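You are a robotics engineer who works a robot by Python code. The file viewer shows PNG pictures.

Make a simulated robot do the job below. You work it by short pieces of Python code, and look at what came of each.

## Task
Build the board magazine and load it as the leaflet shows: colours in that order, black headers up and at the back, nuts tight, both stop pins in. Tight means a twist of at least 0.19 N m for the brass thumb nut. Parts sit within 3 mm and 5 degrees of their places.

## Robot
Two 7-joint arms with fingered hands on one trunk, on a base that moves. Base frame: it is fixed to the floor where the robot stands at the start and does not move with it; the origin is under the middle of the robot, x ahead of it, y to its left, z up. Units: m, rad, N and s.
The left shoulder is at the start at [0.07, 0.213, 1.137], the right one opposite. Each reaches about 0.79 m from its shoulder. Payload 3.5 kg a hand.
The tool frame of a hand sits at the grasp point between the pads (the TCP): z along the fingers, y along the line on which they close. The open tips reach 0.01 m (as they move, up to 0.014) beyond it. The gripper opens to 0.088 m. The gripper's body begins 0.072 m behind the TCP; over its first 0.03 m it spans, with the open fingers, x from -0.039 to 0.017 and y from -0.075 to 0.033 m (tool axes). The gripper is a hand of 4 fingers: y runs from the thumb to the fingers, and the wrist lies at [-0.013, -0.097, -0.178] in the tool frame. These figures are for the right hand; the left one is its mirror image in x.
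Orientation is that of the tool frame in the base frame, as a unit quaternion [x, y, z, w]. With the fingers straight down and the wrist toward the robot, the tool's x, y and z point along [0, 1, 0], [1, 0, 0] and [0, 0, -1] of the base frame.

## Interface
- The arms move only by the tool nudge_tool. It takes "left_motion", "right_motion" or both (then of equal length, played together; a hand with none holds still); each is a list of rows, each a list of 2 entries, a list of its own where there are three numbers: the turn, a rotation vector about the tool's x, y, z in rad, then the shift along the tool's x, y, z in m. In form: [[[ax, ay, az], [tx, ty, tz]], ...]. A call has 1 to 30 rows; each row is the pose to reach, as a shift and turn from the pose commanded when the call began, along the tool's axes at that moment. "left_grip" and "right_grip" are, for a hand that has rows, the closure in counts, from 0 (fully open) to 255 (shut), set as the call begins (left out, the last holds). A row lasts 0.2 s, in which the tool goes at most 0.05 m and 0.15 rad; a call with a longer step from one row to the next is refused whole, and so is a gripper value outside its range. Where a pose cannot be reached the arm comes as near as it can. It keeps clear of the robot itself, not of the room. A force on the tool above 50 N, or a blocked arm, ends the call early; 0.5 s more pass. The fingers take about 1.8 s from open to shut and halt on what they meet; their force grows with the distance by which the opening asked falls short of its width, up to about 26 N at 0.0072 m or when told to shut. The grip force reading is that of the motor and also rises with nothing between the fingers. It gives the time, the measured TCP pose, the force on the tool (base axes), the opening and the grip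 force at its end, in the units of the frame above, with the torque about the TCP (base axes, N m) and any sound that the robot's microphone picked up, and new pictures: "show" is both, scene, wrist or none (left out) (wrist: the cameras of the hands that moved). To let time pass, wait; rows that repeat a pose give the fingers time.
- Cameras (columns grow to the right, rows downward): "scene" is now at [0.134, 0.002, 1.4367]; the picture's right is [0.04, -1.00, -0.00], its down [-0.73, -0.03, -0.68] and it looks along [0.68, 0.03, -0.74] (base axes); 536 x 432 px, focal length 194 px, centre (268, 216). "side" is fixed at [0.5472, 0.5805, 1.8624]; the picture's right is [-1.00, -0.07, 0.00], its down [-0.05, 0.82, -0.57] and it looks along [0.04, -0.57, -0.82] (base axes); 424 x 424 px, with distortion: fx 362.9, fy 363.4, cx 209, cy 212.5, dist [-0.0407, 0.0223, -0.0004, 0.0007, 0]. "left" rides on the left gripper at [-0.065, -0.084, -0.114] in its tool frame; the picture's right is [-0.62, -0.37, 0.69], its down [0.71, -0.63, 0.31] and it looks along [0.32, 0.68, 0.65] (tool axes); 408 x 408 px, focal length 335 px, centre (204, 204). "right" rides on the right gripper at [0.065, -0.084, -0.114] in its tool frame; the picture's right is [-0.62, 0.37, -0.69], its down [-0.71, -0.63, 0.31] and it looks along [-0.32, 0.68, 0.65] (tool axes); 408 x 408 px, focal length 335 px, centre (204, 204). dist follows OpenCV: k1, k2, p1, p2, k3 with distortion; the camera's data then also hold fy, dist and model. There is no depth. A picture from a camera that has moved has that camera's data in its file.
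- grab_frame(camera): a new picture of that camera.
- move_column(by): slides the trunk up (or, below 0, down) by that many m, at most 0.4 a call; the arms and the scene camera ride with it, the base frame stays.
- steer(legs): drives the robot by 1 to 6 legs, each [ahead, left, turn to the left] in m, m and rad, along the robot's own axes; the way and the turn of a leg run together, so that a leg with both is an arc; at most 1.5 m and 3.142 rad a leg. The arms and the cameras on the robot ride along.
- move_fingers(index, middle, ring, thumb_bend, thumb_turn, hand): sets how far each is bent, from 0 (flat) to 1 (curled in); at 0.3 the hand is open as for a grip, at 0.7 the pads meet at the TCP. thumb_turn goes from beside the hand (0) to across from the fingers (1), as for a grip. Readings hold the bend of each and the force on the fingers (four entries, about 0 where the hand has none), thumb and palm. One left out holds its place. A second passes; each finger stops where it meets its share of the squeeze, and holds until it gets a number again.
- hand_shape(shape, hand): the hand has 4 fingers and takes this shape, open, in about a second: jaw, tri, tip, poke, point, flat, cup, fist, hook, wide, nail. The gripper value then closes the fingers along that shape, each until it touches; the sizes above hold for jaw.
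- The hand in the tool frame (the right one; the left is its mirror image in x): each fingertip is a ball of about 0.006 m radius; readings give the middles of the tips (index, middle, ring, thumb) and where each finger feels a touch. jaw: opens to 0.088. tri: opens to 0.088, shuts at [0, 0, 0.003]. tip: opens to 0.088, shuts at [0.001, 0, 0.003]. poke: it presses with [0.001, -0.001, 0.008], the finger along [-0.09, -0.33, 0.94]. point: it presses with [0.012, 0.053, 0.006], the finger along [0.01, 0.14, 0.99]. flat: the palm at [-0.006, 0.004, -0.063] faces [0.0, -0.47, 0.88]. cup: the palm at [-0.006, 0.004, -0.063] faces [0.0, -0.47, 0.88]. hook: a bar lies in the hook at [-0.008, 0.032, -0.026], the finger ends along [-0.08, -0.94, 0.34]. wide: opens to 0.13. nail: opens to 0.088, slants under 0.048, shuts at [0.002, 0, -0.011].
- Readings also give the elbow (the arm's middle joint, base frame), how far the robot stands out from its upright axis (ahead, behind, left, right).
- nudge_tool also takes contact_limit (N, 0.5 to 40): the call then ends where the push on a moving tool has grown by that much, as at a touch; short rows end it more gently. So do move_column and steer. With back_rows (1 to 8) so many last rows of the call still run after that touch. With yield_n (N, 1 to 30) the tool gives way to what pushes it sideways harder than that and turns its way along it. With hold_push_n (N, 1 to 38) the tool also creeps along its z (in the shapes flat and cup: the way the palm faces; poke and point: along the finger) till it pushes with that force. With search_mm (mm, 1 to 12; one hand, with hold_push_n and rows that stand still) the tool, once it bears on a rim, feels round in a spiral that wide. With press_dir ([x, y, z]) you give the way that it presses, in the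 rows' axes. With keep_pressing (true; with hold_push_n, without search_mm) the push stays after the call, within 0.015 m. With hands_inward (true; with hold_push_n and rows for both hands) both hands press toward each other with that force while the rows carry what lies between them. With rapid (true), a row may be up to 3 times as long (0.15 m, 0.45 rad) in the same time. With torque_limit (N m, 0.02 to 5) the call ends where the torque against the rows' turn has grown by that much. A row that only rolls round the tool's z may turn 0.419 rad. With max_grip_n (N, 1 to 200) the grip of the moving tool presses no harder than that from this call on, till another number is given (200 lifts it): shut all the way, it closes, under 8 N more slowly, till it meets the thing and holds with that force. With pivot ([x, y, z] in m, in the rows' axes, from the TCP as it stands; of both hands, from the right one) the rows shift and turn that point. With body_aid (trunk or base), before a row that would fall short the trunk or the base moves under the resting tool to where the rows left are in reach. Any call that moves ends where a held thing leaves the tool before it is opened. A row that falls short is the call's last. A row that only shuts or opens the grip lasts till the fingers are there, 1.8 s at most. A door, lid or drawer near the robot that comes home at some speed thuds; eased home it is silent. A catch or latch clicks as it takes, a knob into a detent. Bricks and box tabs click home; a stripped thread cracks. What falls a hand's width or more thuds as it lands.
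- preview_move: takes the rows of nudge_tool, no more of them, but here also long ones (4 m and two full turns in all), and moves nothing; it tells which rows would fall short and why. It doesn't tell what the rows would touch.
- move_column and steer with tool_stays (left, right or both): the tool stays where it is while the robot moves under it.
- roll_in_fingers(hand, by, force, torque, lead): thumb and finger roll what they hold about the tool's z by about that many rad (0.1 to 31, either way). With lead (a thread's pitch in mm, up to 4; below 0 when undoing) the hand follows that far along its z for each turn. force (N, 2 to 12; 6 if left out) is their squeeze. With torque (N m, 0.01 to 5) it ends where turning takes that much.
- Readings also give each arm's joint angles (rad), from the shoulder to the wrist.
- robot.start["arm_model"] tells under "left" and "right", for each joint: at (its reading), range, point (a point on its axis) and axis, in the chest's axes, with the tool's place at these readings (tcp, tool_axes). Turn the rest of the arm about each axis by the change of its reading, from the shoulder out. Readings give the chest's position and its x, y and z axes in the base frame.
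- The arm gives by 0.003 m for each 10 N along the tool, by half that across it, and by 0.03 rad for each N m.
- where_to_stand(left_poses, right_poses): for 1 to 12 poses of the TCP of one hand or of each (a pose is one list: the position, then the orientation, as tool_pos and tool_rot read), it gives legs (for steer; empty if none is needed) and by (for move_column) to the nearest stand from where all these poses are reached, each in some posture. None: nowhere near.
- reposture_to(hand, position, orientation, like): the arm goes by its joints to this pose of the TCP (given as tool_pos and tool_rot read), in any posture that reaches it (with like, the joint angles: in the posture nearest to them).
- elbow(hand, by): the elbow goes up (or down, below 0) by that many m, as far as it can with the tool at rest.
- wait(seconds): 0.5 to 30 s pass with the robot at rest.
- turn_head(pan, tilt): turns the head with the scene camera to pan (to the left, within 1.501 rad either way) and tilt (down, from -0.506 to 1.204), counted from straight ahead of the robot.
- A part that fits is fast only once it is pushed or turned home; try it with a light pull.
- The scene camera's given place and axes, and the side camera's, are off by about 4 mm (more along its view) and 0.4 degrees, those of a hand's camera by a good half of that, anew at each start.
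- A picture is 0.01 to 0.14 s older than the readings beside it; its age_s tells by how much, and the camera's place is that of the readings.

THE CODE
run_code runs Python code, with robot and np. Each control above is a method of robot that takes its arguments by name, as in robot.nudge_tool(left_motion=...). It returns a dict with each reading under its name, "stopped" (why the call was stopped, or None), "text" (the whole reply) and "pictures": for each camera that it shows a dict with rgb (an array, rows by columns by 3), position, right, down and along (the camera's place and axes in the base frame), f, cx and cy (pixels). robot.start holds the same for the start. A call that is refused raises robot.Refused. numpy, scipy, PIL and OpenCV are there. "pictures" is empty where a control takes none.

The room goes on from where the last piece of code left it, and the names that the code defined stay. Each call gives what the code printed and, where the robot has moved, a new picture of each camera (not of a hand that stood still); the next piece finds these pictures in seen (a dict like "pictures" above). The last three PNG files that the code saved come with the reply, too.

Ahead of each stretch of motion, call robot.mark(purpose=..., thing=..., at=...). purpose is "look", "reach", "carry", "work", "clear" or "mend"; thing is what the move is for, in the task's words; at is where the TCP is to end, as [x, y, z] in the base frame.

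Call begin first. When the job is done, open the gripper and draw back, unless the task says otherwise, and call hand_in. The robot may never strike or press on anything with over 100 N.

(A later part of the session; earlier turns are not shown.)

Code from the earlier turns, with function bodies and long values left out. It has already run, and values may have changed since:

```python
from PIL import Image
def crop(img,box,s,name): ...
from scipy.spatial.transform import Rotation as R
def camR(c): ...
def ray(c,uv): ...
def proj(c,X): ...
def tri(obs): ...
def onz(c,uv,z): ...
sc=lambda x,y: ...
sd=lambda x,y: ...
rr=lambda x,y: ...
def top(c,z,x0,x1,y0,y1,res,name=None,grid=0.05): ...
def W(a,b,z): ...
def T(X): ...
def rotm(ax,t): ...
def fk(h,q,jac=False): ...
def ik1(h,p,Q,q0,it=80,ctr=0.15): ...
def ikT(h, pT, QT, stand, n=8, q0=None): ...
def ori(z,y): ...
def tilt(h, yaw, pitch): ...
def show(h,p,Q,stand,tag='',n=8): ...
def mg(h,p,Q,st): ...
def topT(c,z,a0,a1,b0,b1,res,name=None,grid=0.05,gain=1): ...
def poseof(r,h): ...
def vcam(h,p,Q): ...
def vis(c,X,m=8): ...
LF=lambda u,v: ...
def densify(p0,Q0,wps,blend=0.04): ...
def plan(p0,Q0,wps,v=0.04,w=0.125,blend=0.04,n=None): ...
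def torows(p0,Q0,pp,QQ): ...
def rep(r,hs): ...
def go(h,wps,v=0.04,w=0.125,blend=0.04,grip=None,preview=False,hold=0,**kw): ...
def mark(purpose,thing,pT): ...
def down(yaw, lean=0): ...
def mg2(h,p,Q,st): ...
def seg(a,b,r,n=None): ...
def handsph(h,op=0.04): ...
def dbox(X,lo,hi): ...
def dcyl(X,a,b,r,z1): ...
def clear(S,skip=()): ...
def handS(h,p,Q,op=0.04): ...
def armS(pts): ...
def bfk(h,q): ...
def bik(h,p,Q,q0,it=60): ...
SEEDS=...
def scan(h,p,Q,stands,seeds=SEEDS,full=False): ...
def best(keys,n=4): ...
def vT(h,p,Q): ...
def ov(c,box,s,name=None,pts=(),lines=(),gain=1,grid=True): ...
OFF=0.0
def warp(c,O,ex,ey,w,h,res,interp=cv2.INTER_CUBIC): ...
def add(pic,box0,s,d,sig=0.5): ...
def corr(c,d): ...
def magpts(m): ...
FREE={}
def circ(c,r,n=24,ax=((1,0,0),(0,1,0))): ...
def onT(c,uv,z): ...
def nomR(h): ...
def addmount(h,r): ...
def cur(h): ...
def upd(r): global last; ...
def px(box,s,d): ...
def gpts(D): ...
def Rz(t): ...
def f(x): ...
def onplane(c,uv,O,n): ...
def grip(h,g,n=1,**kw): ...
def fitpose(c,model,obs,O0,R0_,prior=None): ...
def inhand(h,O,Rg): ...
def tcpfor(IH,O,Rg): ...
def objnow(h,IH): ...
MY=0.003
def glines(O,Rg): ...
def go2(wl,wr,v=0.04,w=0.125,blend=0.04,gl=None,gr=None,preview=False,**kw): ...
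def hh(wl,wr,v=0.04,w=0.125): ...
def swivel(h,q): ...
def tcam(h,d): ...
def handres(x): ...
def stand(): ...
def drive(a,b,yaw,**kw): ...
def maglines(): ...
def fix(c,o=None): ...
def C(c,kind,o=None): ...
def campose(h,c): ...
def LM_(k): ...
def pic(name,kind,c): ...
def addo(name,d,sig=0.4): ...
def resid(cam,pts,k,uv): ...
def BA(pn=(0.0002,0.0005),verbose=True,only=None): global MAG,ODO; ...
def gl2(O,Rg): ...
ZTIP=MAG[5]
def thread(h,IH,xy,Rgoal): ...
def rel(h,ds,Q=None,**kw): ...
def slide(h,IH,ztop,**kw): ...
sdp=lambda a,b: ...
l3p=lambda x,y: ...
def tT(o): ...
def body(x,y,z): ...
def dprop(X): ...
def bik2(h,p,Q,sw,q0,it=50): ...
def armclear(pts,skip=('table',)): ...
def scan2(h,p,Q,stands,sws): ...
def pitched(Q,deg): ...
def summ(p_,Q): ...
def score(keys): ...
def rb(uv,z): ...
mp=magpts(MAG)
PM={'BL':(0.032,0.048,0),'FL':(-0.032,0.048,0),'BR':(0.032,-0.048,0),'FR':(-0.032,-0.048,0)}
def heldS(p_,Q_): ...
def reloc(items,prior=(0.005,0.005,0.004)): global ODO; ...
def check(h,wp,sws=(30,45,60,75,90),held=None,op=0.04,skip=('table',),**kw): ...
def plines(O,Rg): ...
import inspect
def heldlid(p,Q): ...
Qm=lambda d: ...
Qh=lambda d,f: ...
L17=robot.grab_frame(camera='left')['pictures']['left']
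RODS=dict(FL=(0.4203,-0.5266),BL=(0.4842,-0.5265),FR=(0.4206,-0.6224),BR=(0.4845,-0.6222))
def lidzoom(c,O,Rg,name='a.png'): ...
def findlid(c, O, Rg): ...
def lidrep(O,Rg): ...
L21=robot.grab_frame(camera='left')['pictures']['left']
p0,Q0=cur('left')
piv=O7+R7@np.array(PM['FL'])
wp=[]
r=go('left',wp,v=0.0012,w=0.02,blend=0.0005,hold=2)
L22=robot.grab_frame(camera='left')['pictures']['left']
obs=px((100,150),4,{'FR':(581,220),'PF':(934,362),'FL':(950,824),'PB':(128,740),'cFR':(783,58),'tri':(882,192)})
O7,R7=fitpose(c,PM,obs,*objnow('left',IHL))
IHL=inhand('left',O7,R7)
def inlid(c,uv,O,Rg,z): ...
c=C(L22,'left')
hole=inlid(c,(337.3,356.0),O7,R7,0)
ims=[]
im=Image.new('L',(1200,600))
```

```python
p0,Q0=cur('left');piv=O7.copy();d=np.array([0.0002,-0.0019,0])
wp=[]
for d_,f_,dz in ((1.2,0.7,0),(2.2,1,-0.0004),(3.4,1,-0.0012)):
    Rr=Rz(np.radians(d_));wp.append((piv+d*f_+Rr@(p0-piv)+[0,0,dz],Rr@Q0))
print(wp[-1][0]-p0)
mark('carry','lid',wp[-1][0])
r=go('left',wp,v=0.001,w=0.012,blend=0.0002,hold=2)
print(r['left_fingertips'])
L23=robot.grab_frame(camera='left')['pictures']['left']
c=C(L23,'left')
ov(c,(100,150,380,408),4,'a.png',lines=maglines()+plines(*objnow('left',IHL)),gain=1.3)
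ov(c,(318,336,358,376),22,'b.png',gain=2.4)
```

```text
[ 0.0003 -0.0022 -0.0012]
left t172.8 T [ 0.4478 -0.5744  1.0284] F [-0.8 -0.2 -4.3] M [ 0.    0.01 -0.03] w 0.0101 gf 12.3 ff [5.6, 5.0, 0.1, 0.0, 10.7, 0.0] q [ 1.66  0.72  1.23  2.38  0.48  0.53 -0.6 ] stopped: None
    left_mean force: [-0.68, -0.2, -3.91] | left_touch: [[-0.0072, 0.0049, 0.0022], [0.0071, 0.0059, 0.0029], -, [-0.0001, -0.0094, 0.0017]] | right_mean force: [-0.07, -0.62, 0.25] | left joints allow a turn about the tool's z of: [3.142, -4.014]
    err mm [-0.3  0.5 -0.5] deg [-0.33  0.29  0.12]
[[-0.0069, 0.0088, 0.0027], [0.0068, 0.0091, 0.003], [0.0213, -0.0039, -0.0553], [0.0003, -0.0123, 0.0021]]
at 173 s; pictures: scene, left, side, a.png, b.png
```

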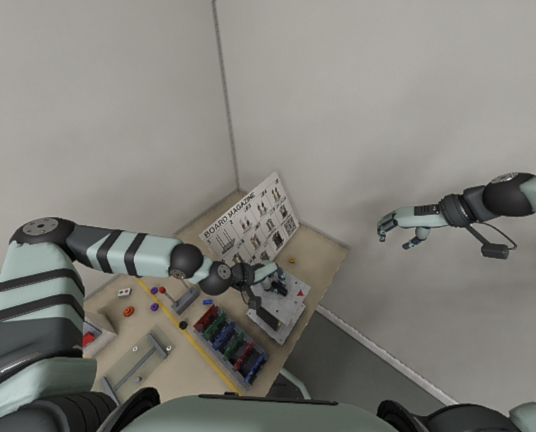

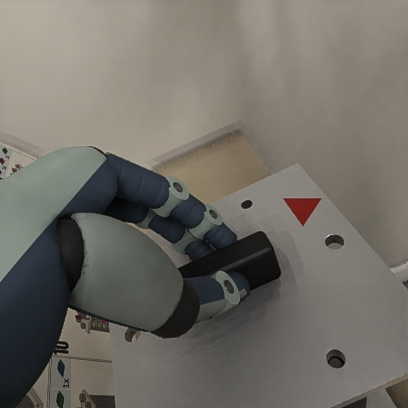

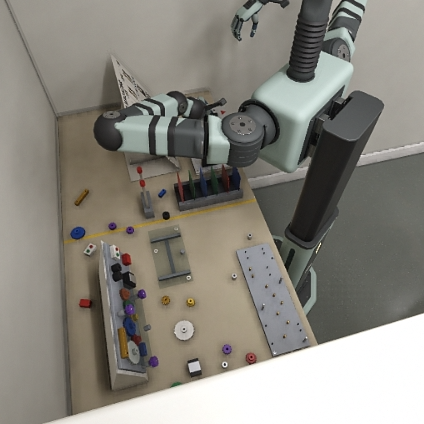

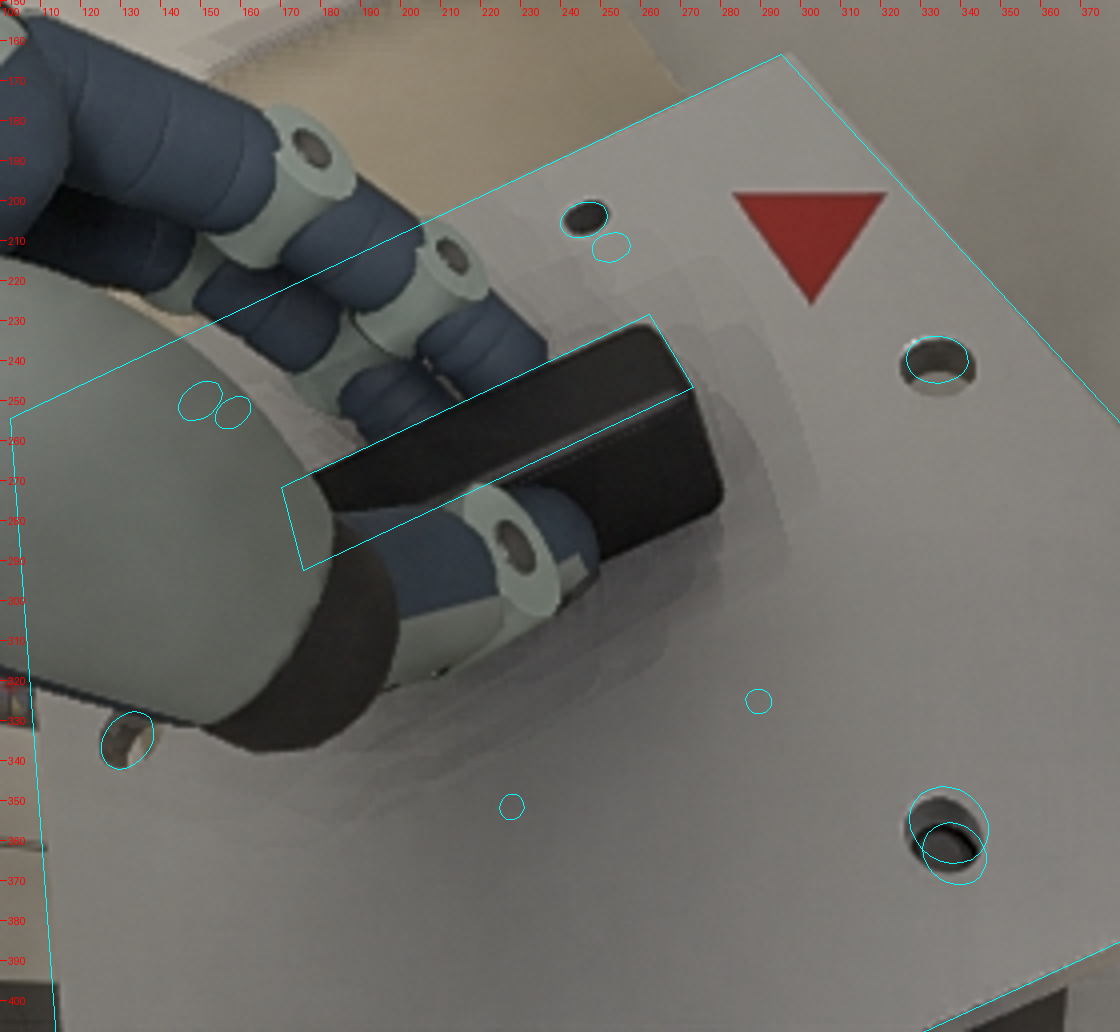

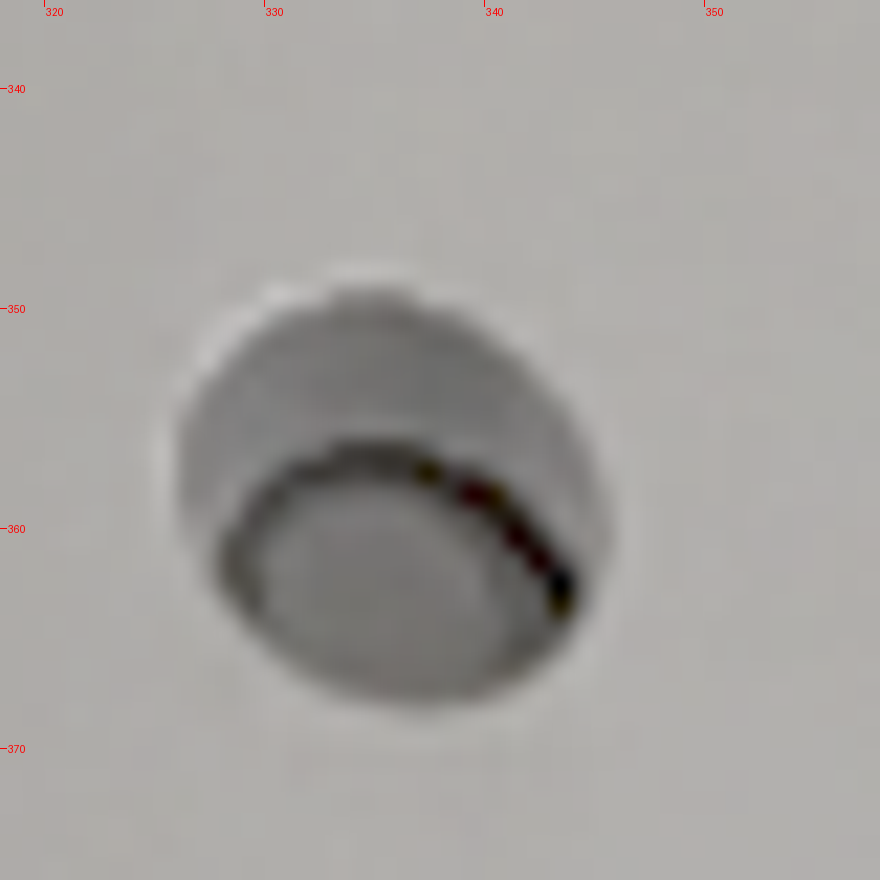

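```python
p0,Q0=cur('left')
mark('carry','lid',p0+[0,0,-0.022])
r=rel('left',[(0,0,-z) for z in (0.001,0.0025,0.004,0.006,0.009,0.012,0.015,0.018,0.020,0.0215,0.023,0.0245,0.026)],contact_limit=6.5)
print(r['left_fingertips'],cur('left')[0]-p0)
L24=robot.grab_frame(camera='left')['pictures']['left']
c=C(L24,'left')
ov(c,(100,150,380,408),4,'a.png',lines=maglines()+plines(*objnow('left',IHL)),gain=1.3)
```

```text
left t175.9 T [ 0.4484 -0.5756  1.009 ] F [-0.4 -0.5 -0.7] M [ 0.01 -0.   -0.02] w 0.0103 gf 12.2 ff [6.1, 5.1, 0.1, 0.1, 11.3, 0.1] q [ 1.58  0.72  1.22  2.35  0.42  0.55 -0.7 ] stopped: stopped in row 13 (left hand): the force on the tool changed by as much as was asked; the commanded pose now lies on the row's line, as far along as the tool got
    left_touch: [[-0.0072, 0.0049, 0.0019], [0.0069, 0.006, 0.0029], -, [-0.002, -0.0096, 0.0022]] | left joints allow a turn about the tool's z of: [3.142, -4.014] | stopped in row 13 (left hand): the force on the tool changed by as much as was asked; the commanded pose now lies on the row's line, as far along as the tool got
[[-0.0069, 0.0088, 0.0027], [0.0076, 0.0102, 0.0026], [0.0213, -0.0039, -0.0553], [0.0003, -0.0123, 0.0021]] [ 0.0002 -0.0003 -0.0207]
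at 176 s; pictures: scene, left, side, a.png
```

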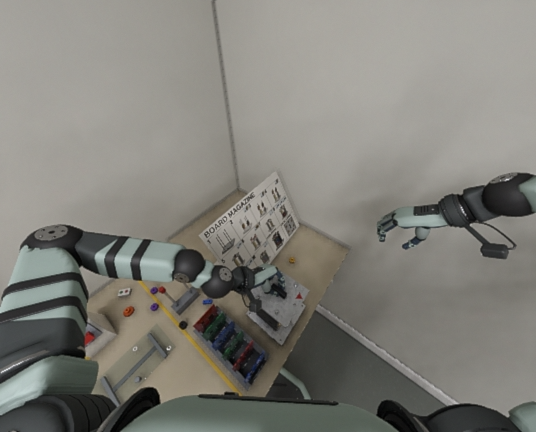

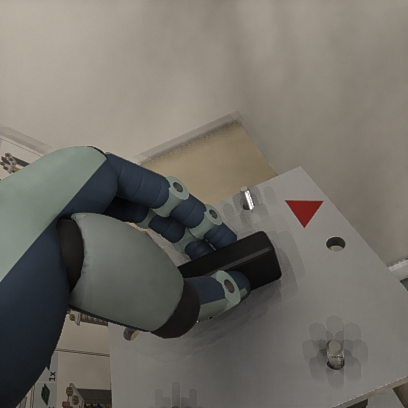

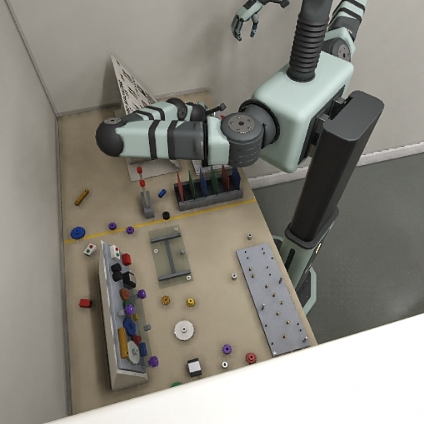

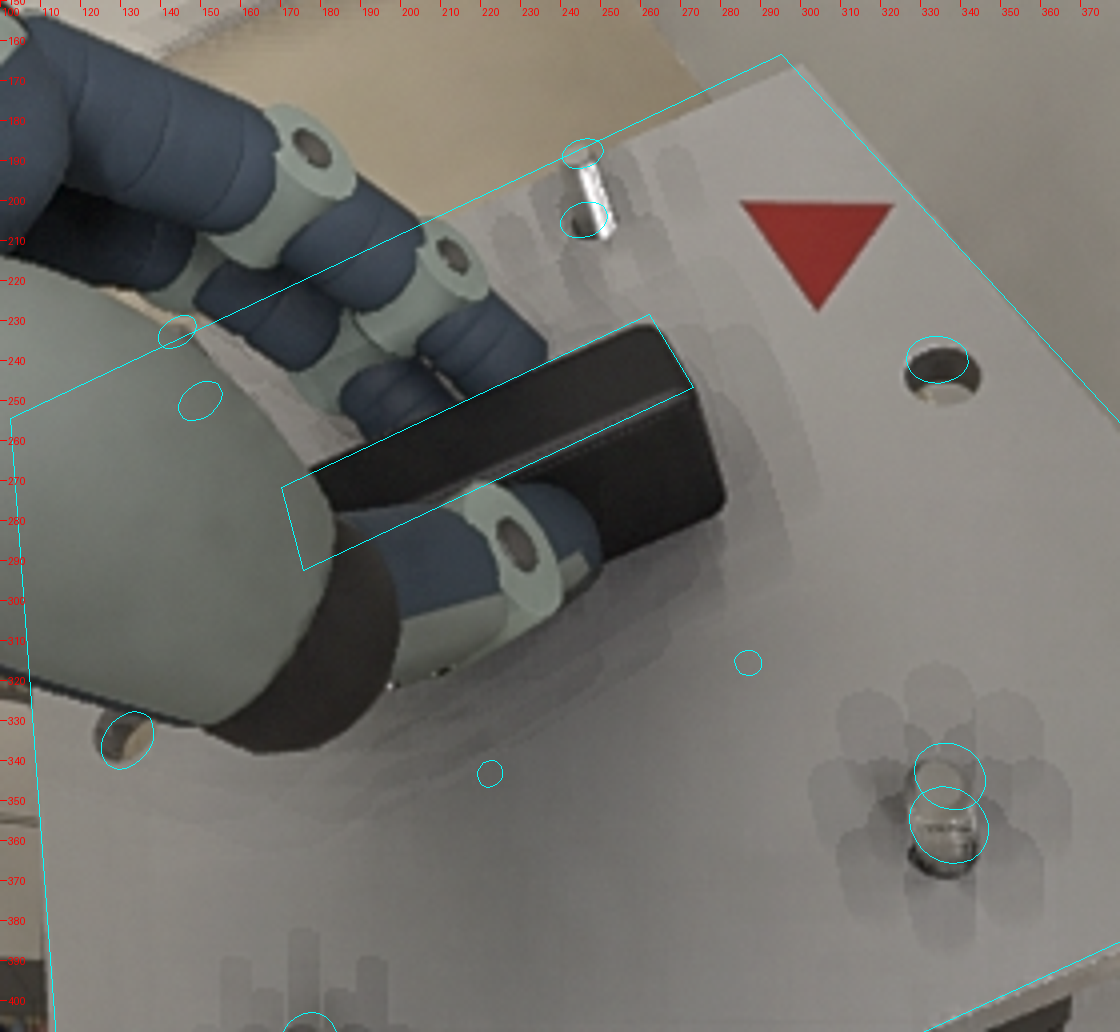

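```python
obs=px((100,150),4,{'PF':(942,376),'FL':(944,840),'PB':(123,735),'cFR':(803,65),'tri':(896,204),'FR':(594,225)})
O8,R8=fitpose(c,PM,obs,*objnow('left',IHL))
print(O8,np.degrees(R.from_matrix(R8).as_euler('xyz')))
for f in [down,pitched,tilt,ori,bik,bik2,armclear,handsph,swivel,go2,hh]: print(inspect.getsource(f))
print(robot.start['arm_model']['left'])
```

```text
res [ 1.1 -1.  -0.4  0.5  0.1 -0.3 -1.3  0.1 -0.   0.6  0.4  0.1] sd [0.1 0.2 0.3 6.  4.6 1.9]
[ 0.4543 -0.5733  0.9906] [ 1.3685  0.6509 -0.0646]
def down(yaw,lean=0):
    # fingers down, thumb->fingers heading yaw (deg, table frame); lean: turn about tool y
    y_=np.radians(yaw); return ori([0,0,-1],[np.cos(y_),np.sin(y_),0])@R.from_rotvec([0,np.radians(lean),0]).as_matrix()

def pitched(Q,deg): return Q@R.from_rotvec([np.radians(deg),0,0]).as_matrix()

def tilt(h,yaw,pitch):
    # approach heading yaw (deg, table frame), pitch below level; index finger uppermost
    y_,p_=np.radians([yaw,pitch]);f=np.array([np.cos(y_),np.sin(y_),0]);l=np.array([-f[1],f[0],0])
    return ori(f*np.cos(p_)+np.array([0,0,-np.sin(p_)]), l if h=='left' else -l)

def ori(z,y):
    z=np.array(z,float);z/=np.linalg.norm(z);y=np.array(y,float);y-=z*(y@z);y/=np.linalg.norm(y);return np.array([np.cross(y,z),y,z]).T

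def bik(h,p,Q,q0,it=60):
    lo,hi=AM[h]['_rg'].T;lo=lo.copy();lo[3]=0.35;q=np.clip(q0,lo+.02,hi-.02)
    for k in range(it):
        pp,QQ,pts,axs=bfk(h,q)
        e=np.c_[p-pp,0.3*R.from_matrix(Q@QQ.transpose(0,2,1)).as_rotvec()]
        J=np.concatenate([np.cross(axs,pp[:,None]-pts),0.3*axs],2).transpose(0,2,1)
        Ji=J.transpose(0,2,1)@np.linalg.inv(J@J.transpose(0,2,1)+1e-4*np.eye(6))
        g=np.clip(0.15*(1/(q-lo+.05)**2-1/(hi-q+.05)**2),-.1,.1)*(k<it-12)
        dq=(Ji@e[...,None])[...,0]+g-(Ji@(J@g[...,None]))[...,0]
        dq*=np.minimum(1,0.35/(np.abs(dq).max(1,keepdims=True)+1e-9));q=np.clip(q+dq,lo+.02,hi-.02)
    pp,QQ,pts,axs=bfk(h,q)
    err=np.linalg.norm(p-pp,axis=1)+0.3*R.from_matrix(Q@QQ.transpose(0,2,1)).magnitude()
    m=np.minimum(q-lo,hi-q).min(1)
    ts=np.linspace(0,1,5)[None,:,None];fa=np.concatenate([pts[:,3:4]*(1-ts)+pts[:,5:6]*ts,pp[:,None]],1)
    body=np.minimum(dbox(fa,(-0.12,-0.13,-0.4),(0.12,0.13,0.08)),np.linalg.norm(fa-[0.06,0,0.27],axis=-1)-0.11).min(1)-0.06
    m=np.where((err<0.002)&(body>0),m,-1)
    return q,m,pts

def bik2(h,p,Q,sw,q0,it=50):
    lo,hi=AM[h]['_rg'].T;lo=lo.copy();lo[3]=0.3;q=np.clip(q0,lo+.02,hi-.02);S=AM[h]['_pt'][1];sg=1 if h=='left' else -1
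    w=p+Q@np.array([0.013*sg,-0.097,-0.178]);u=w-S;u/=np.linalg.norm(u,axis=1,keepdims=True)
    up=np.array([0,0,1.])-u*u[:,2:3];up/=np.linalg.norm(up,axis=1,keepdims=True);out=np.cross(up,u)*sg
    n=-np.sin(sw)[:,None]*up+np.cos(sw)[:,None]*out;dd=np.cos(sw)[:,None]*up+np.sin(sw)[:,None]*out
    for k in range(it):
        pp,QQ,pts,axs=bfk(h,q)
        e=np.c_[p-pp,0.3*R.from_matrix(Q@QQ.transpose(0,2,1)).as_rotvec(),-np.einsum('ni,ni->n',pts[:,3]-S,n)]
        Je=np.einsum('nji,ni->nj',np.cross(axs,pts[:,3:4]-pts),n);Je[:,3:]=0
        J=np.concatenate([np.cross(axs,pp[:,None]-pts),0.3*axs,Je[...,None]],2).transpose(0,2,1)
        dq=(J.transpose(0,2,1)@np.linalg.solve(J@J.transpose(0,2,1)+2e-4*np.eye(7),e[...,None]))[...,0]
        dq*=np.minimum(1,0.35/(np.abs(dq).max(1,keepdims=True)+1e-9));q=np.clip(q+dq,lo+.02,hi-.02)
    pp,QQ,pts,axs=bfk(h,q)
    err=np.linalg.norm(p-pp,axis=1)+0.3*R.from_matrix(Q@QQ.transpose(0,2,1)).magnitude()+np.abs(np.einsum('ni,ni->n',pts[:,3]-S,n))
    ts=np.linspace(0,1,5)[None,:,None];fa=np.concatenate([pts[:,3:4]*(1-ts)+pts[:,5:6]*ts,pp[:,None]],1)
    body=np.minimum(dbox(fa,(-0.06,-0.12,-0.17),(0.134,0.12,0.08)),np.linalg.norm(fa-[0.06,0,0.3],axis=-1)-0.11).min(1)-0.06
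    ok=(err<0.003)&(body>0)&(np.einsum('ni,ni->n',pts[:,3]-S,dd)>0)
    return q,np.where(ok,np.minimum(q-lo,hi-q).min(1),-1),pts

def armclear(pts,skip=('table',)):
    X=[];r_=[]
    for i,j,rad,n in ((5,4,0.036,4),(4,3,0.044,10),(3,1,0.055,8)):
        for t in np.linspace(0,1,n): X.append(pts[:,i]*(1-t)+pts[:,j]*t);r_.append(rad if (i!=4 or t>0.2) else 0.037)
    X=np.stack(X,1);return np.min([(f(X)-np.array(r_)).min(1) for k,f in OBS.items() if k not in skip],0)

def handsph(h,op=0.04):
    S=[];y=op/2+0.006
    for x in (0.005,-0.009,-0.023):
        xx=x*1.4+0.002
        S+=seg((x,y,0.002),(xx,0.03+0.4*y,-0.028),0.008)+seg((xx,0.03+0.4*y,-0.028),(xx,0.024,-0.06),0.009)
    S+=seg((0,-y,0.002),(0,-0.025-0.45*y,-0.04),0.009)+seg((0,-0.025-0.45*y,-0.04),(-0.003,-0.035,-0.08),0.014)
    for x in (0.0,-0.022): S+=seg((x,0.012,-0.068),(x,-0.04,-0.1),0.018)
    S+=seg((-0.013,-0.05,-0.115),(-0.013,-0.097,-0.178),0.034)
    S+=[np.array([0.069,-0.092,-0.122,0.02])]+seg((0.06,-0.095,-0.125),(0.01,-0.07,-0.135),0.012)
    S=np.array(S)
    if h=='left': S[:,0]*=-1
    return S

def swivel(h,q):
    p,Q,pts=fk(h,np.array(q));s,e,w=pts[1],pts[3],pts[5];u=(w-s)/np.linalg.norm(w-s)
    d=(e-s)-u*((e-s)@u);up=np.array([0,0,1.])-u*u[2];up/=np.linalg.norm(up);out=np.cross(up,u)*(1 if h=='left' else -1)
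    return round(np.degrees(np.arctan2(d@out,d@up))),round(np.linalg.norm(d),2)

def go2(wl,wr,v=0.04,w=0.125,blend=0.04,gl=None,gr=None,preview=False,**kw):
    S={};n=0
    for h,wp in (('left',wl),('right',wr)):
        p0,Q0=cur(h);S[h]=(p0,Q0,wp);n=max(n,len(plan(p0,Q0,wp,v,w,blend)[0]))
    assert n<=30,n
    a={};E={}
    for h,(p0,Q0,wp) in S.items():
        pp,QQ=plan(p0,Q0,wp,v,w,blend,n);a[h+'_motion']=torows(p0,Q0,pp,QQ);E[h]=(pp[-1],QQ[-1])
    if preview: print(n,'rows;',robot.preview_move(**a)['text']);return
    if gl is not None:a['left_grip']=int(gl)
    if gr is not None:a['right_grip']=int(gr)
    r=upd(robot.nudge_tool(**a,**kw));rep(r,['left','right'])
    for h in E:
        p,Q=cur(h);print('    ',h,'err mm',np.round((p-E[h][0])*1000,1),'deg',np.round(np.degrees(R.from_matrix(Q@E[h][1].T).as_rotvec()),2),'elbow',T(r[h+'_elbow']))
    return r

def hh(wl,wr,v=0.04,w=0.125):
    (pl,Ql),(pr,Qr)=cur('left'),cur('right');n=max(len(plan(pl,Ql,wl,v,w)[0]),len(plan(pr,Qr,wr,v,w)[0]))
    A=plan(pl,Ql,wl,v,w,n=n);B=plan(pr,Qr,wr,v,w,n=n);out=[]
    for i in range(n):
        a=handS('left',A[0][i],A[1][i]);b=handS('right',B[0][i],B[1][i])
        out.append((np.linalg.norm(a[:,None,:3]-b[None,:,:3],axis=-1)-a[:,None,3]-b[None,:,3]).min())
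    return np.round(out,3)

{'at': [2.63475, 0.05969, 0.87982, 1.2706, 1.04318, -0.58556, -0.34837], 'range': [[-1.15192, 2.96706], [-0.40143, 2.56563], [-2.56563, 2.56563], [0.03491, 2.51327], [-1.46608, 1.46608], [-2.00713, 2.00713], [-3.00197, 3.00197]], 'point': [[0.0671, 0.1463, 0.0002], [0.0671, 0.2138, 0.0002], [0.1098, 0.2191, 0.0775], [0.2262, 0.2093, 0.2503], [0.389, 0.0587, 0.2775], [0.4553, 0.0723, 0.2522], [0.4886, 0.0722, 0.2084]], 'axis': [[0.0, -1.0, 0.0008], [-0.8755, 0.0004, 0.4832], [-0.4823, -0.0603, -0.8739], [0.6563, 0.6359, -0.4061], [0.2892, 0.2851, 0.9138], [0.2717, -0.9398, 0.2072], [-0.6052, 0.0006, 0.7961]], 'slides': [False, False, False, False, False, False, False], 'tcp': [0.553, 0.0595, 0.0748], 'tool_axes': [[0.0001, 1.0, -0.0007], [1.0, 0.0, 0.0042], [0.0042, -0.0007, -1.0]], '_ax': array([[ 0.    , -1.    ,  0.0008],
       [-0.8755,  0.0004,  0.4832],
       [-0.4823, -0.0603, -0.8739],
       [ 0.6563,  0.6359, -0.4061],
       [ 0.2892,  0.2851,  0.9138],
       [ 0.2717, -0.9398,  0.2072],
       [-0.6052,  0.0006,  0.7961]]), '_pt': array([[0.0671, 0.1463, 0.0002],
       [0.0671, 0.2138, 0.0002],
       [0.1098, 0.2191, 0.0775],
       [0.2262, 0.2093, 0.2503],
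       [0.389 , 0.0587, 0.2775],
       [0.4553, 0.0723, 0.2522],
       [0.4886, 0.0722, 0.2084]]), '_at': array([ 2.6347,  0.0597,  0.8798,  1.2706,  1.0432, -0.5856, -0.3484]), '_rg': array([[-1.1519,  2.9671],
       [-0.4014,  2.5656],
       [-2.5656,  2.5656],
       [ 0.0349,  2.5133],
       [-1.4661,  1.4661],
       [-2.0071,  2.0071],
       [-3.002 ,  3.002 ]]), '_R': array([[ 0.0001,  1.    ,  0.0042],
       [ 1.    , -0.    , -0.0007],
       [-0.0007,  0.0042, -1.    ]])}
at 176 s; pictures: none, as the robot has not moved
```

```python
import time,itertools
t0=time.time()
NUT=dict(N1=(0.5144,-0.7757),N2=(0.7275,-0.0453),N3=(0.5324,0.2174),N4=(0.6738,0.2593))
ST=[(a,b,y,z) for a in (0.10,0.16,0.22) for b in (-0.42,-0.36,-0.30) for y in (-0.5,-0.3,-0.1) for z in (1.14,1.2,1.26)]
TG={'N2':('left',(*NUT['N2'],0.836),(-30,0,30)),'N3':('left',(*NUT['N3'],0.836),(0,30,60)),'N4':('left',(*NUT['N4'],0.836),(0,30,60)),
 'lFL':('left',(*RODS['FL'],1.01),(-90,-60,-30)),'lBL':('left',(*RODS['BL'],1.01),(-90,-60,-30)),'lBR':('left',(*RODS['BR'],1.01),(-90,-60,-30)),
 'N1':('right',(*NUT['N1'],0.836),(-30,0,30)),'rFR':('right',(*RODS['FR'],1.01),(0,30,60))}
RES={}
for k,(h,p,ys) in TG.items():
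    RES[k]=np.array([scan(h,p,down(y),ST,seeds=SEEDS[:2]) for y in ys])
print(time.time()-t0)
M=np.array([RES[k].max(0) for k in TG]);sc=M.min(0)
for i in np.argsort(-sc)[:14]: print(ST[i],{k:(round(RES[k][:,i].max(),2),TG[k][2][RES[k][:,i].argmax()]) for k in TG})
```

```text
7.646793842315674
(0.1, -0.3, -0.5, 1.26) {'N2': (np.float64(1.05), -30), 'N3': (np.float64(0.72), 60), 'N4': (np.float64(0.68), 60), 'lFL': (np.float64(0.41), -90), 'lBL': (np.float64(0.56), -90), 'lBR': (np.float64(0.42), -90), 'N1': (np.float64(0.89), 0), 'rFR': (np.float64(0.6), 60)}
(0.1, -0.3, -0.5, 1.14) {'N2': (np.float64(0.81), -30), 'N3': (np.float64(0.41), 60), 'N4': (np.float64(0.7), 0), 'lFL': (np.float64(0.39), -90), 'lBL': (np.float64(0.55), -90), 'lBR': (np.float64(0.43), -90), 'N1': (np.float64(1.01), 0), 'rFR': (np.float64(0.47), 60)}
(0.1, -0.3, -0.5, 1.2) {'N2': (np.float64(0.82), 0), 'N3': (np.float64(0.56), 60), 'N4': (np.float64(0.81), 30), 'lFL': (np.float64(0.38), -90), 'lBL': (np.float64(0.53), -90), 'lBR': (np.float64(0.43), -90), 'N1': (np.float64(1.01), 0), 'rFR': (np.float64(0.57), 60)}
(0.16, -0.3, -0.5, 1.26) {'N2': (np.float64(0.87), -30), 'N3': (np.float64(0.65), 0), 'N4': (np.float64(0.89), 60), 'lFL': (np.float64(0.3), -90), 'lBL': (np.float64(0.42), -90), 'lBR': (np.float64(0.36), -90), 'N1': (np.float64(1.03), 0), 'rFR': (np.float64(0.39), 60)}
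(0.1, -0.36, -0.3, 1.2) {'N2': (np.float64(0.98), -30), 'N3': (np.float64(0.74), 60), 'N4': (np.float64(0.51), 60), 'lFL': (np.float64(0.35), -90), 'lBL': (np.float64(0.54), -90), 'lBR': (np.float64(0.37), -90), 'N1': (np.float64(0.95), 30), 'rFR': (np.float64(0.28), 60)}
(0.16, -0.3, -0.5, 1.14) {'N2': (np.float64(0.62), -30), 'N3': (np.float64(0.29), 60), 'N4': (np.float64(0.62), 60), 'lFL': (np.float64(0.28), -90), 'lBL': (np.float64(0.4), -90), 'lBR': (np.float64(0.39), -90), 'N1': (np.float64(0.98), 30), 'rFR': (np.float64(0.27), 60)}
(0.16, -0.3, -0.5, 1.2) {'N2': (np.float64(0.71), -30), 'N3': (np.float64(0.46), 60), 'N4': (np.float64(0.73), 60), 'lFL': (np.float64(0.27), -90), 'lBL': (np.float64(0.38), -90), 'lBR': (np.float64(0.37), -90), 'N1': (np.float64(1.05), 30), 'rFR': (np.float64(0.36), 60)}
(0.1, -0.36, -0.3, 1.14) {'N2': (np.float64(0.79), 30), 'N3': (np.float64(0.59), 60), 'N4': (np.float64(0.67), 60), 'lFL': (np.float64(0.36), -90), 'lBL': (np.float64(0.55), -90), 'lBR': (np.float64(0.38), -90), 'N1': (np.float64(0.85), 30), 'rFR': (np.float64(0.23), 60)}
(0.1, -0.36, -0.5, 1.26) {'N2': (np.float64(1.05), 0), 'N3': (np.float64(0.75), 30), 'N4': (np.float64(0.27), 60), 'lFL': (np.float64(0.21), -90), 'lBL': (np.float64(0.38), -90), 'lBR': (np.float64(0.62), -90), 'N1': (np.float64(0.92), 0), 'rFR': (np.float64(0.49), 60)}
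(0.1, -0.36, -0.3, 1.26) {'N2': (np.float64(1.03), 30), 'N3': (np.float64(0.89), 60), 'N4': (np.float64(0.21), 60), 'lFL': (np.float64(0.38), -90), 'lBL': (np.float64(0.57), -90), 'lBR': (np.float64(0.36), -90), 'N1': (np.float64(1.05), 30), 'rFR': (np.float64(0.32), 60)}
(0.22, -0.3, -0.5, 1.26) {'N2': (np.float64(0.68), -30), 'N3': (np.float64(0.66), 30), 'N4': (np.float64(0.77), 60), 'lFL': (np.float64(0.24), -90), 'lBL': (np.float64(0.31), -90), 'lBR': (np.float64(0.26), -90), 'N1': (np.float64(1.06), 30), 'rFR': (np.float64(0.21), 60)}
(0.1, -0.36, -0.5, 1.14) {'N2': (np.float64(0.82), -30), 'N3': (np.float64(0.44), 0), 'N4': (np.float64(0.57), 30), 'lFL': (np.float64(0.19), -90), 'lBL': (np.float64(0.36), -90), 'lBR': (np.float64(0.62), -90), 'N1': (np.float64(0.98), 30), 'rFR': (np.float64(0.47), 60)}
(0.1, -0.42, -0.3, 1.14) {'N2': (np.float64(0.75), -30), 'N3': (np.float64(0.68), 0), 'N4': (np.float64(0.18), 60), 'lFL': (np.float64(0.19), -90), 'lBL': (np.float64(0.39), -90), 'lBR': (np.float64(0.58), -90), 'N1': (np.float64(0.7), 30), 'rFR': (np.float64(0.22), 60)}
(0.1, -0.36, -0.5, 1.2) {'N2': (np.float64(0.96), -30), 'N3': (np.float64(0.58), 0), 'N4': (np.float64(0.55), 60), 'lFL': (np.float64(0.18), -90), 'lBL': (np.float64(0.35), -90), 'lBR': (np.float64(0.62), -90), 'N1': (np.float64(0.95), 0), 'rFR': (np.float64(0.46), 60)}
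at 176 s; pictures: none, as the robot has not moved
```

```python
ST=[(0.04,-0.30,-0.45,1.2),(0.08,-0.30,-0.45,1.2),(0.08,-0.30,-0.45,1.25),(0.04,-0.33,-0.35,1.2),(0.08,-0.26,-0.55,1.24)]
ys=list(range(-150,151,30))
TG={'N2':('left',(*NUT['N2'],0.836)),'N3':('left',(*NUT['N3'],0.836)),'N4':('left',(*NUT['N4'],0.836)),
 'lFL':('left',(*RODS['FL'],1.01)),'lBL':('left',(*RODS['BL'],1.01)),'lBR':('left',(*RODS['BR'],1.01)),
 'N1':('right',(*NUT['N1'],0.836)),'rFR':('right',(*RODS['FR'],1.01)),'rBR':('right',(*RODS['BR'],1.01))}
np.set_printoptions(linewidth=200)
RES={k:np.array([scan(h,p,down(y),ST,seeds=SEEDS[:3]) for y in ys]) for k,(h,p) in TG.items()}
print(ys)
for i,s in enumerate(ST):
    print(s)
    for k in TG: print('  ',k,np.round(RES[k][:,i],2))
```

```text
[-150, -120, -90, -60, -30, 0, 30, 60, 90, 120, 150]
(0.04, -0.3, -0.45, 1.2)
   N2 [-1.   -1.   -1.    0.48  0.87  0.99  1.02  0.82  0.54 -1.   -1.  ]
   N3 [-1.   -1.   -1.    0.41  0.77  0.65  0.73  0.83  0.93  0.99  0.63]
   N4 [-1.   -1.   -1.   -1.   -1.   -1.    0.48  0.5   0.11 -1.   -1.  ]
   lFL [ 0.46  0.65  0.57  0.47  0.29  0.11 -1.   -1.   -1.   -1.   -1.  ]
   lBL [ 0.44  0.61  0.7   0.54  0.39  0.18 -1.   -1.   -1.   -1.   -1.  ]
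   lBR [ 0.03  0.31  0.36  0.23  0.02 -1.   -1.   -1.   -1.   -1.   -1.  ]
   N1 [-1.   -1.    0.07  0.4   0.73  0.81  0.46 -1.   -1.   -1.   -1.  ]
   rFR [-1.    0.02  0.08  0.29  0.39  0.4   0.54  0.71  0.74  0.57  0.38]
   rBR [-1.   -1.    0.12  0.28  0.61  0.66  0.78  0.79  0.63  0.36  0.06]
(0.08, -0.3, -0.45, 1.2)
   N2 [-1.   -1.    0.33  0.79  0.88  0.85  0.92  0.66  0.68  0.42 -1.  ]
   N3 [-1.   -1.    0.26  0.57  0.68  0.58  0.58  0.72  0.79  1.    0.86]
   N4 [-1.   -1.   -1.   -1.   -1.    0.44  0.7   0.76  0.55 -1.   -1.  ]
   lFL [ 0.47  0.65  0.47  0.39  0.2   0.04 -1.   -1.   -1.   -1.   -1.  ]
   lBL [ 0.45  0.64  0.64  0.5   0.33  0.15 -1.   -1.   -1.   -1.   -1.  ]
   lBR [ 0.18  0.32  0.37  0.2   0.03 -1.   -1.   -1.   -1.   -1.   -1.  ]
   N1 [-1.    0.06  0.26  0.63  0.91  1.01  0.74  0.19 -1.   -1.   -1.  ]
   rFR [0.02 0.12 0.09 0.31 0.22 0.24 0.39 0.6  0.66 0.6  0.37]
   rBR [-1.   -1.    0.07  0.29  0.49  0.49  0.64  0.75  0.7   0.54  0.31]
(0.08, -0.3, -0.45, 1.25)
   N2 [-1.   -1.   -1.    0.63  0.96  1.03  1.04  0.71  0.64  0.17 -1.  ]
   N3 [-1.   -1.   -1.    0.42  0.77  0.73  0.75  0.83  0.92  1.03  0.71]
   N4 [-1.   -1.   -1.   -1.   -1.    0.08  0.56  0.6   0.33 -1.   -1.  ]
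   lFL [ 0.44  0.63  0.49  0.41  0.18  0.02 -1.   -1.   -1.   -1.   -1.  ]
   lBL [ 0.42  0.62  0.66  0.51  0.32  0.12 -1.   -1.   -1.   -1.   -1.  ]
   lBR [ 0.16  0.3   0.36  0.2   0.02 -1.   -1.   -1.   -1.   -1.   -1.  ]
   N1 [-1.    0.11  0.22  0.54  0.87  0.88  0.56 -1.   -1.   -1.   -1.  ]
   rFR [0.03 0.17 0.14 0.27 0.25 0.26 0.41 0.62 0.78 0.57 0.34]
   rBR [-1.   -1.    0.1   0.27  0.51  0.51  0.66  0.87  0.68  0.52  0.35]
(0.04, -0.33, -0.35, 1.2)
   N2 [-1.   -1.   -1.    0.21  0.72  0.94  0.93  0.7   0.36 -1.   -1.  ]
   N3 [-1.   -1.   -1.   -1.    0.65  0.76  0.92  0.94  1.05  0.84  0.41]
   N4 [-1.   -1.   -1.   -1.   -1.   -1.    0.18  0.21 -1.   -1.   -1.  ]
   lFL [ 0.41  0.6   0.57  0.45  0.27  0.09 -1.   -1.   -1.   -1.   -1.  ]
   lBL [ 0.39  0.55  0.65  0.53  0.36  0.17 -1.   -1.   -1.   -1.   -1.  ]
   lBR [ 0.04  0.26  0.32  0.21 -1.   -1.   -1.   -1.   -1.   -1.   -1.  ]
   N1 [-1.    0.11  0.25  0.6   0.89  1.03  0.77  0.27 -1.   -1.   -1.  ]
   rFR [0.06 0.11 0.08 0.26 0.28 0.27 0.4  0.61 0.66 0.63 0.42]
   rBR [-1.   -1.    0.08  0.23  0.55  0.53  0.66  0.76  0.73  0.55  0.27]
(0.08, -0.26, -0.55, 1.24)
   N2 [-1.   -1.    0.41  0.83  1.02  0.92  0.93  0.72  0.74  0.41 -1.  ]
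   N3 [0.02 0.16 0.42 0.67 0.67 0.61 0.64 0.69 0.77 0.96 0.36]
   N4 [-1.   -1.   -1.   -1.   -1.    0.53  0.8   0.83  0.64  0.07 -1.  ]
   lFL [ 0.47  0.64  0.54  0.41  0.2   0.03 -1.   -1.   -1.   -1.    0.09]
   lBL [ 0.46  0.64  0.69  0.52  0.33  0.11 -1.   -1.   -1.   -1.    0.13]
   lBR [ 0.18  0.32  0.36  0.18 -1.   -1.   -1.   -1.   -1.   -1.   -1.  ]
   N1 [-1.   -1.    0.07  0.38  0.7   0.61 -1.   -1.   -1.   -1.   -1.  ]
   rFR [-1.    0.09  0.11  0.33  0.38  0.41  0.58  0.8   0.7   0.52  0.03]
   rBR [-1.   -1.    0.19  0.34  0.64  0.66  0.84  0.76  0.6   0.39  0.02]
at 176 s; pictures: none, as the robot has not moved
```

```python
p0,Q0=cur('left')
wp=[(p0+[0.004,0,0.03],Q0),((0.47,-0.55,1.10),down(-95))]
go('left',wp,preview=True)
mark('clear','lid',wp[-1][0])
r=grip('left',165,n=2)
r=go('left',wp,v=0.03)
L25=robot.grab_frame(camera='left')['pictures']['left']
ov(C(L25,'left'),(0,0,408,408),2.6,'a.png',lines=maglines()+plines([0.4524,-0.5745,0.989],Rz(MY)))
```

```text
7 rows; every row is in reach
left fingertips at the last pose, as now bent (base frame): [[0.616, -0.38, 1.096], [0.63, -0.377, 1.096], [0.64, -0.361, 1.154], [0.618, -0.357, 1.097]]
left t177.6 T [ 0.4496 -0.5749  1.0078] F [-0.4 -0.1 -0.5] M [-0.03 -0.01  0.02] w 0.0326 gf 0.0 ff [0.1, 0.0, 0.0, 0.1, 0.1, 0.1] q [ 1.58  0.72  1.22  2.34  0.42  0.55 -0.7 ] stopped: None
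    left_mean force: [-0.07, 0.14, -0.03] | right_mean force: [0.16, -0.1, -0.11] | left joints allow a turn about the tool's z of: [3.142, -4.014]
    tips [[-0.0082, 0.0207, 0.0026], [0.0065, 0.0219, 0.0024], [0.021, -0.0064, -0.0468], [0.0003, -0.0236, 0.0015]]
left t179.4 T [ 0.4689 -0.5517  1.0997] F [-0.4 -0.5 -0.6] M [ 0.02  0.02 -0.02] w 0.0322 gf 0.1 ff [0.1, 0.0, 0.1, 0.0, 0.1, 0.0] q [ 2.2   0.42  1.35  2.47  1.02  0.25 -0.19] stopped: None
    left joints allow a turn about the tool's z of: [2.793, -1.396]
    err mm [-1.  -0.4 -0.8] deg [ 0.17 -0.09  0.43]
at 179 s; pictures: scene, left, side, a.png
```

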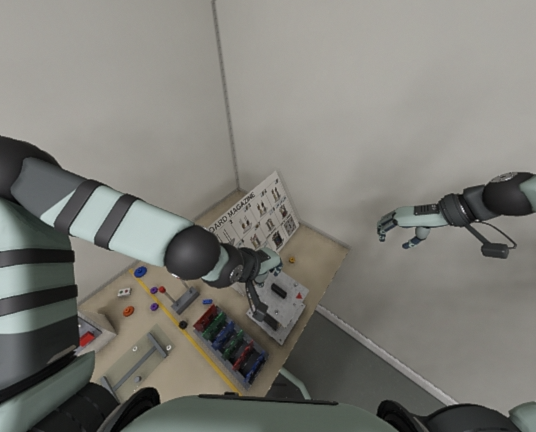

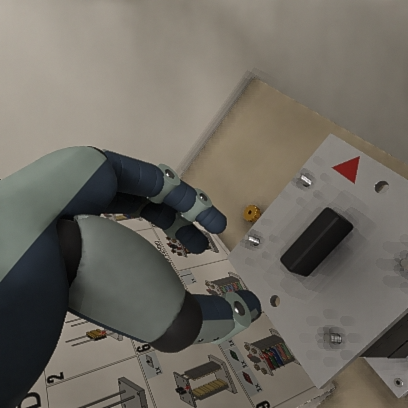

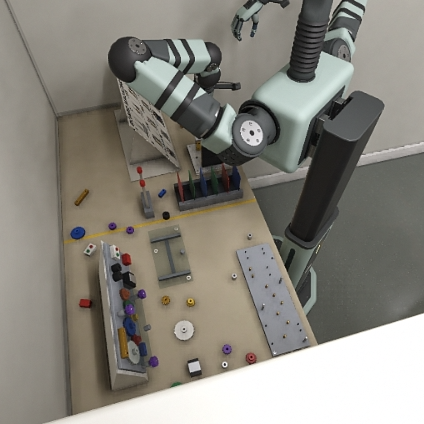

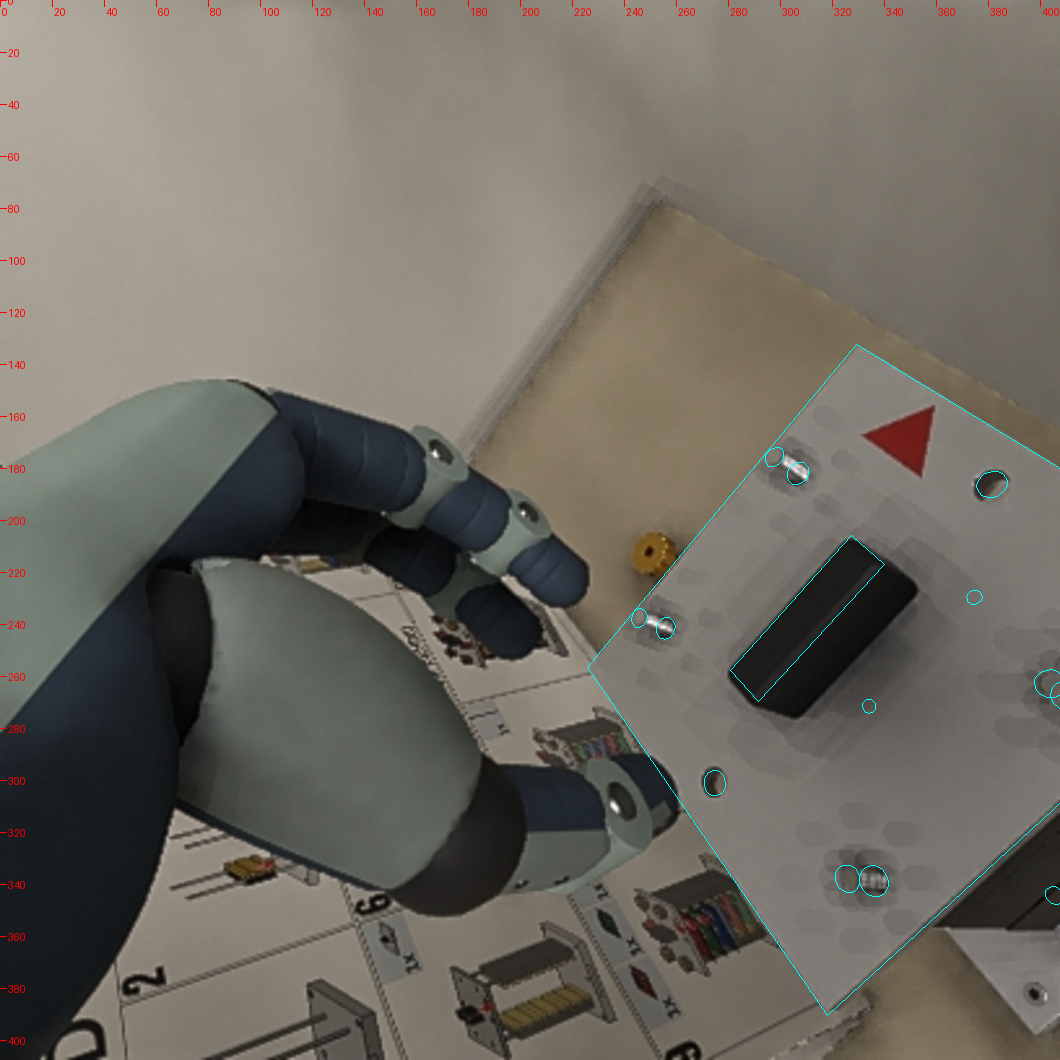

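```python
OL=np.array([0.4524,-0.5745,0.989])
mark('reach','brass thumb nut',(*NUT['N2'],0.836))
r=drive(0.10,-0.30,-0.45)
for h in ('left','right'):
    r=upd(robot.hand_shape(shape='tip',hand=h));rep(r,[h]);print(r[h+'_fingertips'])
S26=robot.grab_frame(camera='scene')['pictures']['scene']
ov(C(S26,'scene'),(60,150,460,400),2.8,'a.png',pts=[(*v,0.835) for v in NUT.values()]+[FREE[k] for k in ('p1','p2','sFL','sFR','HF','yg','w1','w2','pu1','pu2')],lines=plines(OL,Rz(MY)))
```

```text
stand [ 0.099  -0.3024 -0.4491  1.2603] None t 181.8
left t182.7 T [ 0.4145 -0.4471  1.0998] F [0.5 0.5 0.4] M [ 0.02 -0.01  0.03] w 0.0817 gf 0.0 ff [0.0, 0.1, 0.0, 0.1, 0.0, 0.0] q [ 2.2   0.42  1.35  2.47  1.02  0.25 -0.19] stopped: None
[[-0.0006, 0.049, 0.0015], [0.0069, -0.0034, -0.038], [0.021, -0.0064, -0.0468], [0.0005, -0.0498, 0.0017]]
right t183.7 T [ 0.3464 -0.746   1.1758] F [-0.9 -0.1  0.3] M [-0.03 -0.04  0.02] w 0.0834 gf 0.1 ff [0.0, 0.0, 0.1, 0.0, 0.1, 0.0] q [ 2.53  1.28  1.02  1.92  1.19 -0.64 -1.85] stopped: None
[[-0.0004, 0.0485, 0.0018], [-0.0078, -0.0025, -0.0359], [-0.0211, -0.0061, -0.044], [0.001, -0.0503, 0.0005]]
at 184 s; pictures: scene, right, left, side, a.png
```

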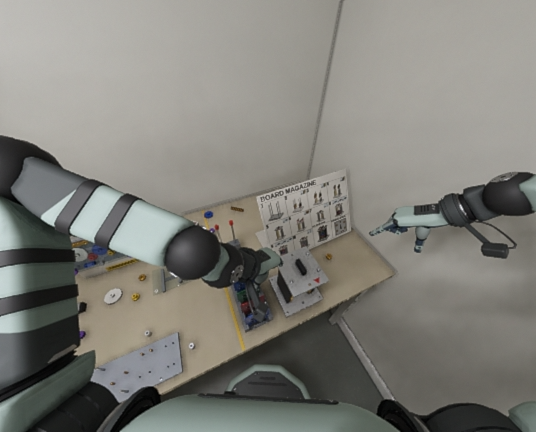

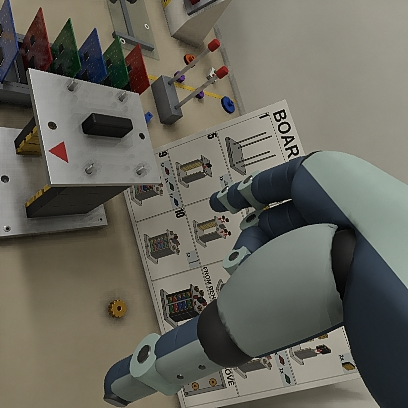

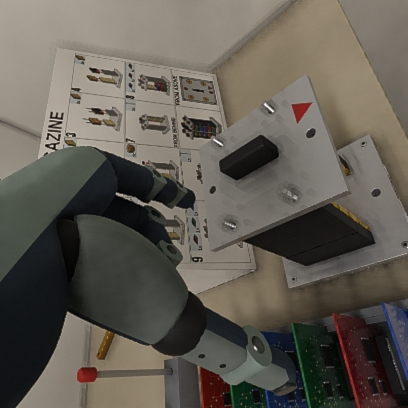

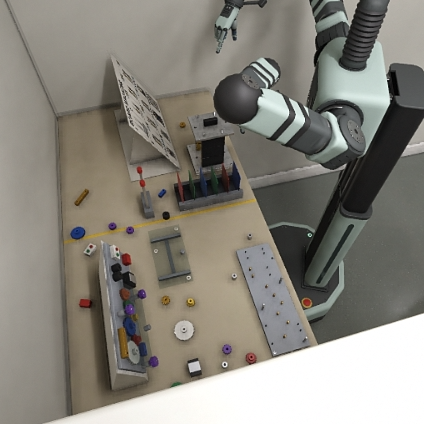

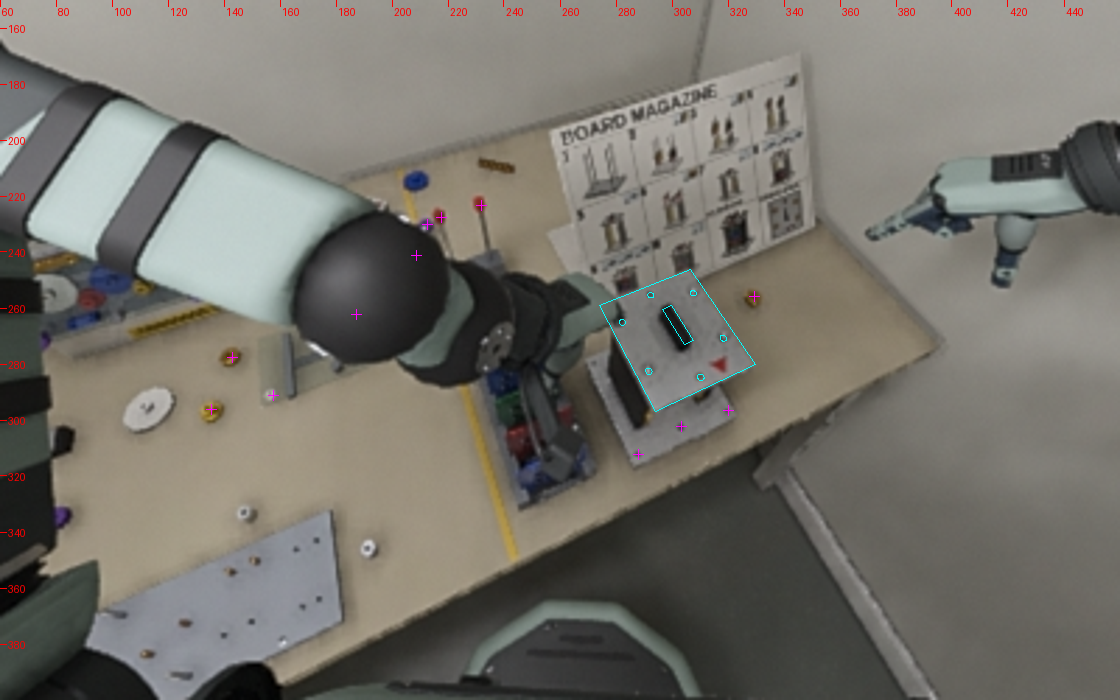

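```python
R26=seen['right'];L26=seen['left']
pts=[FREE[k] for k in ('p1','p2','sFL','sFR','sBL','sBR','HF','n1','pu1','pu2','bg','w1','w2')]
ov(C(R26,'right'),(0,0,250,330),3.6,'a.png',pts=pts,lines=plines(OL,Rz(MY))+maglines()[:4],gain=1.3)
ov(C(L26,'left'),(180,60,408,408),3.4,'b.png',pts=pts,lines=plines(OL,Rz(MY))+maglines()[:4],gain=1.3)
print(list(mp))
```

```text
['tBL', 'fBL', 'tFL', 'fFL', 'tBR', 'fBR', 'tFR', 'fFR', 'hB', 'hF']
at 184 s; pictures: a.png, b.png
```

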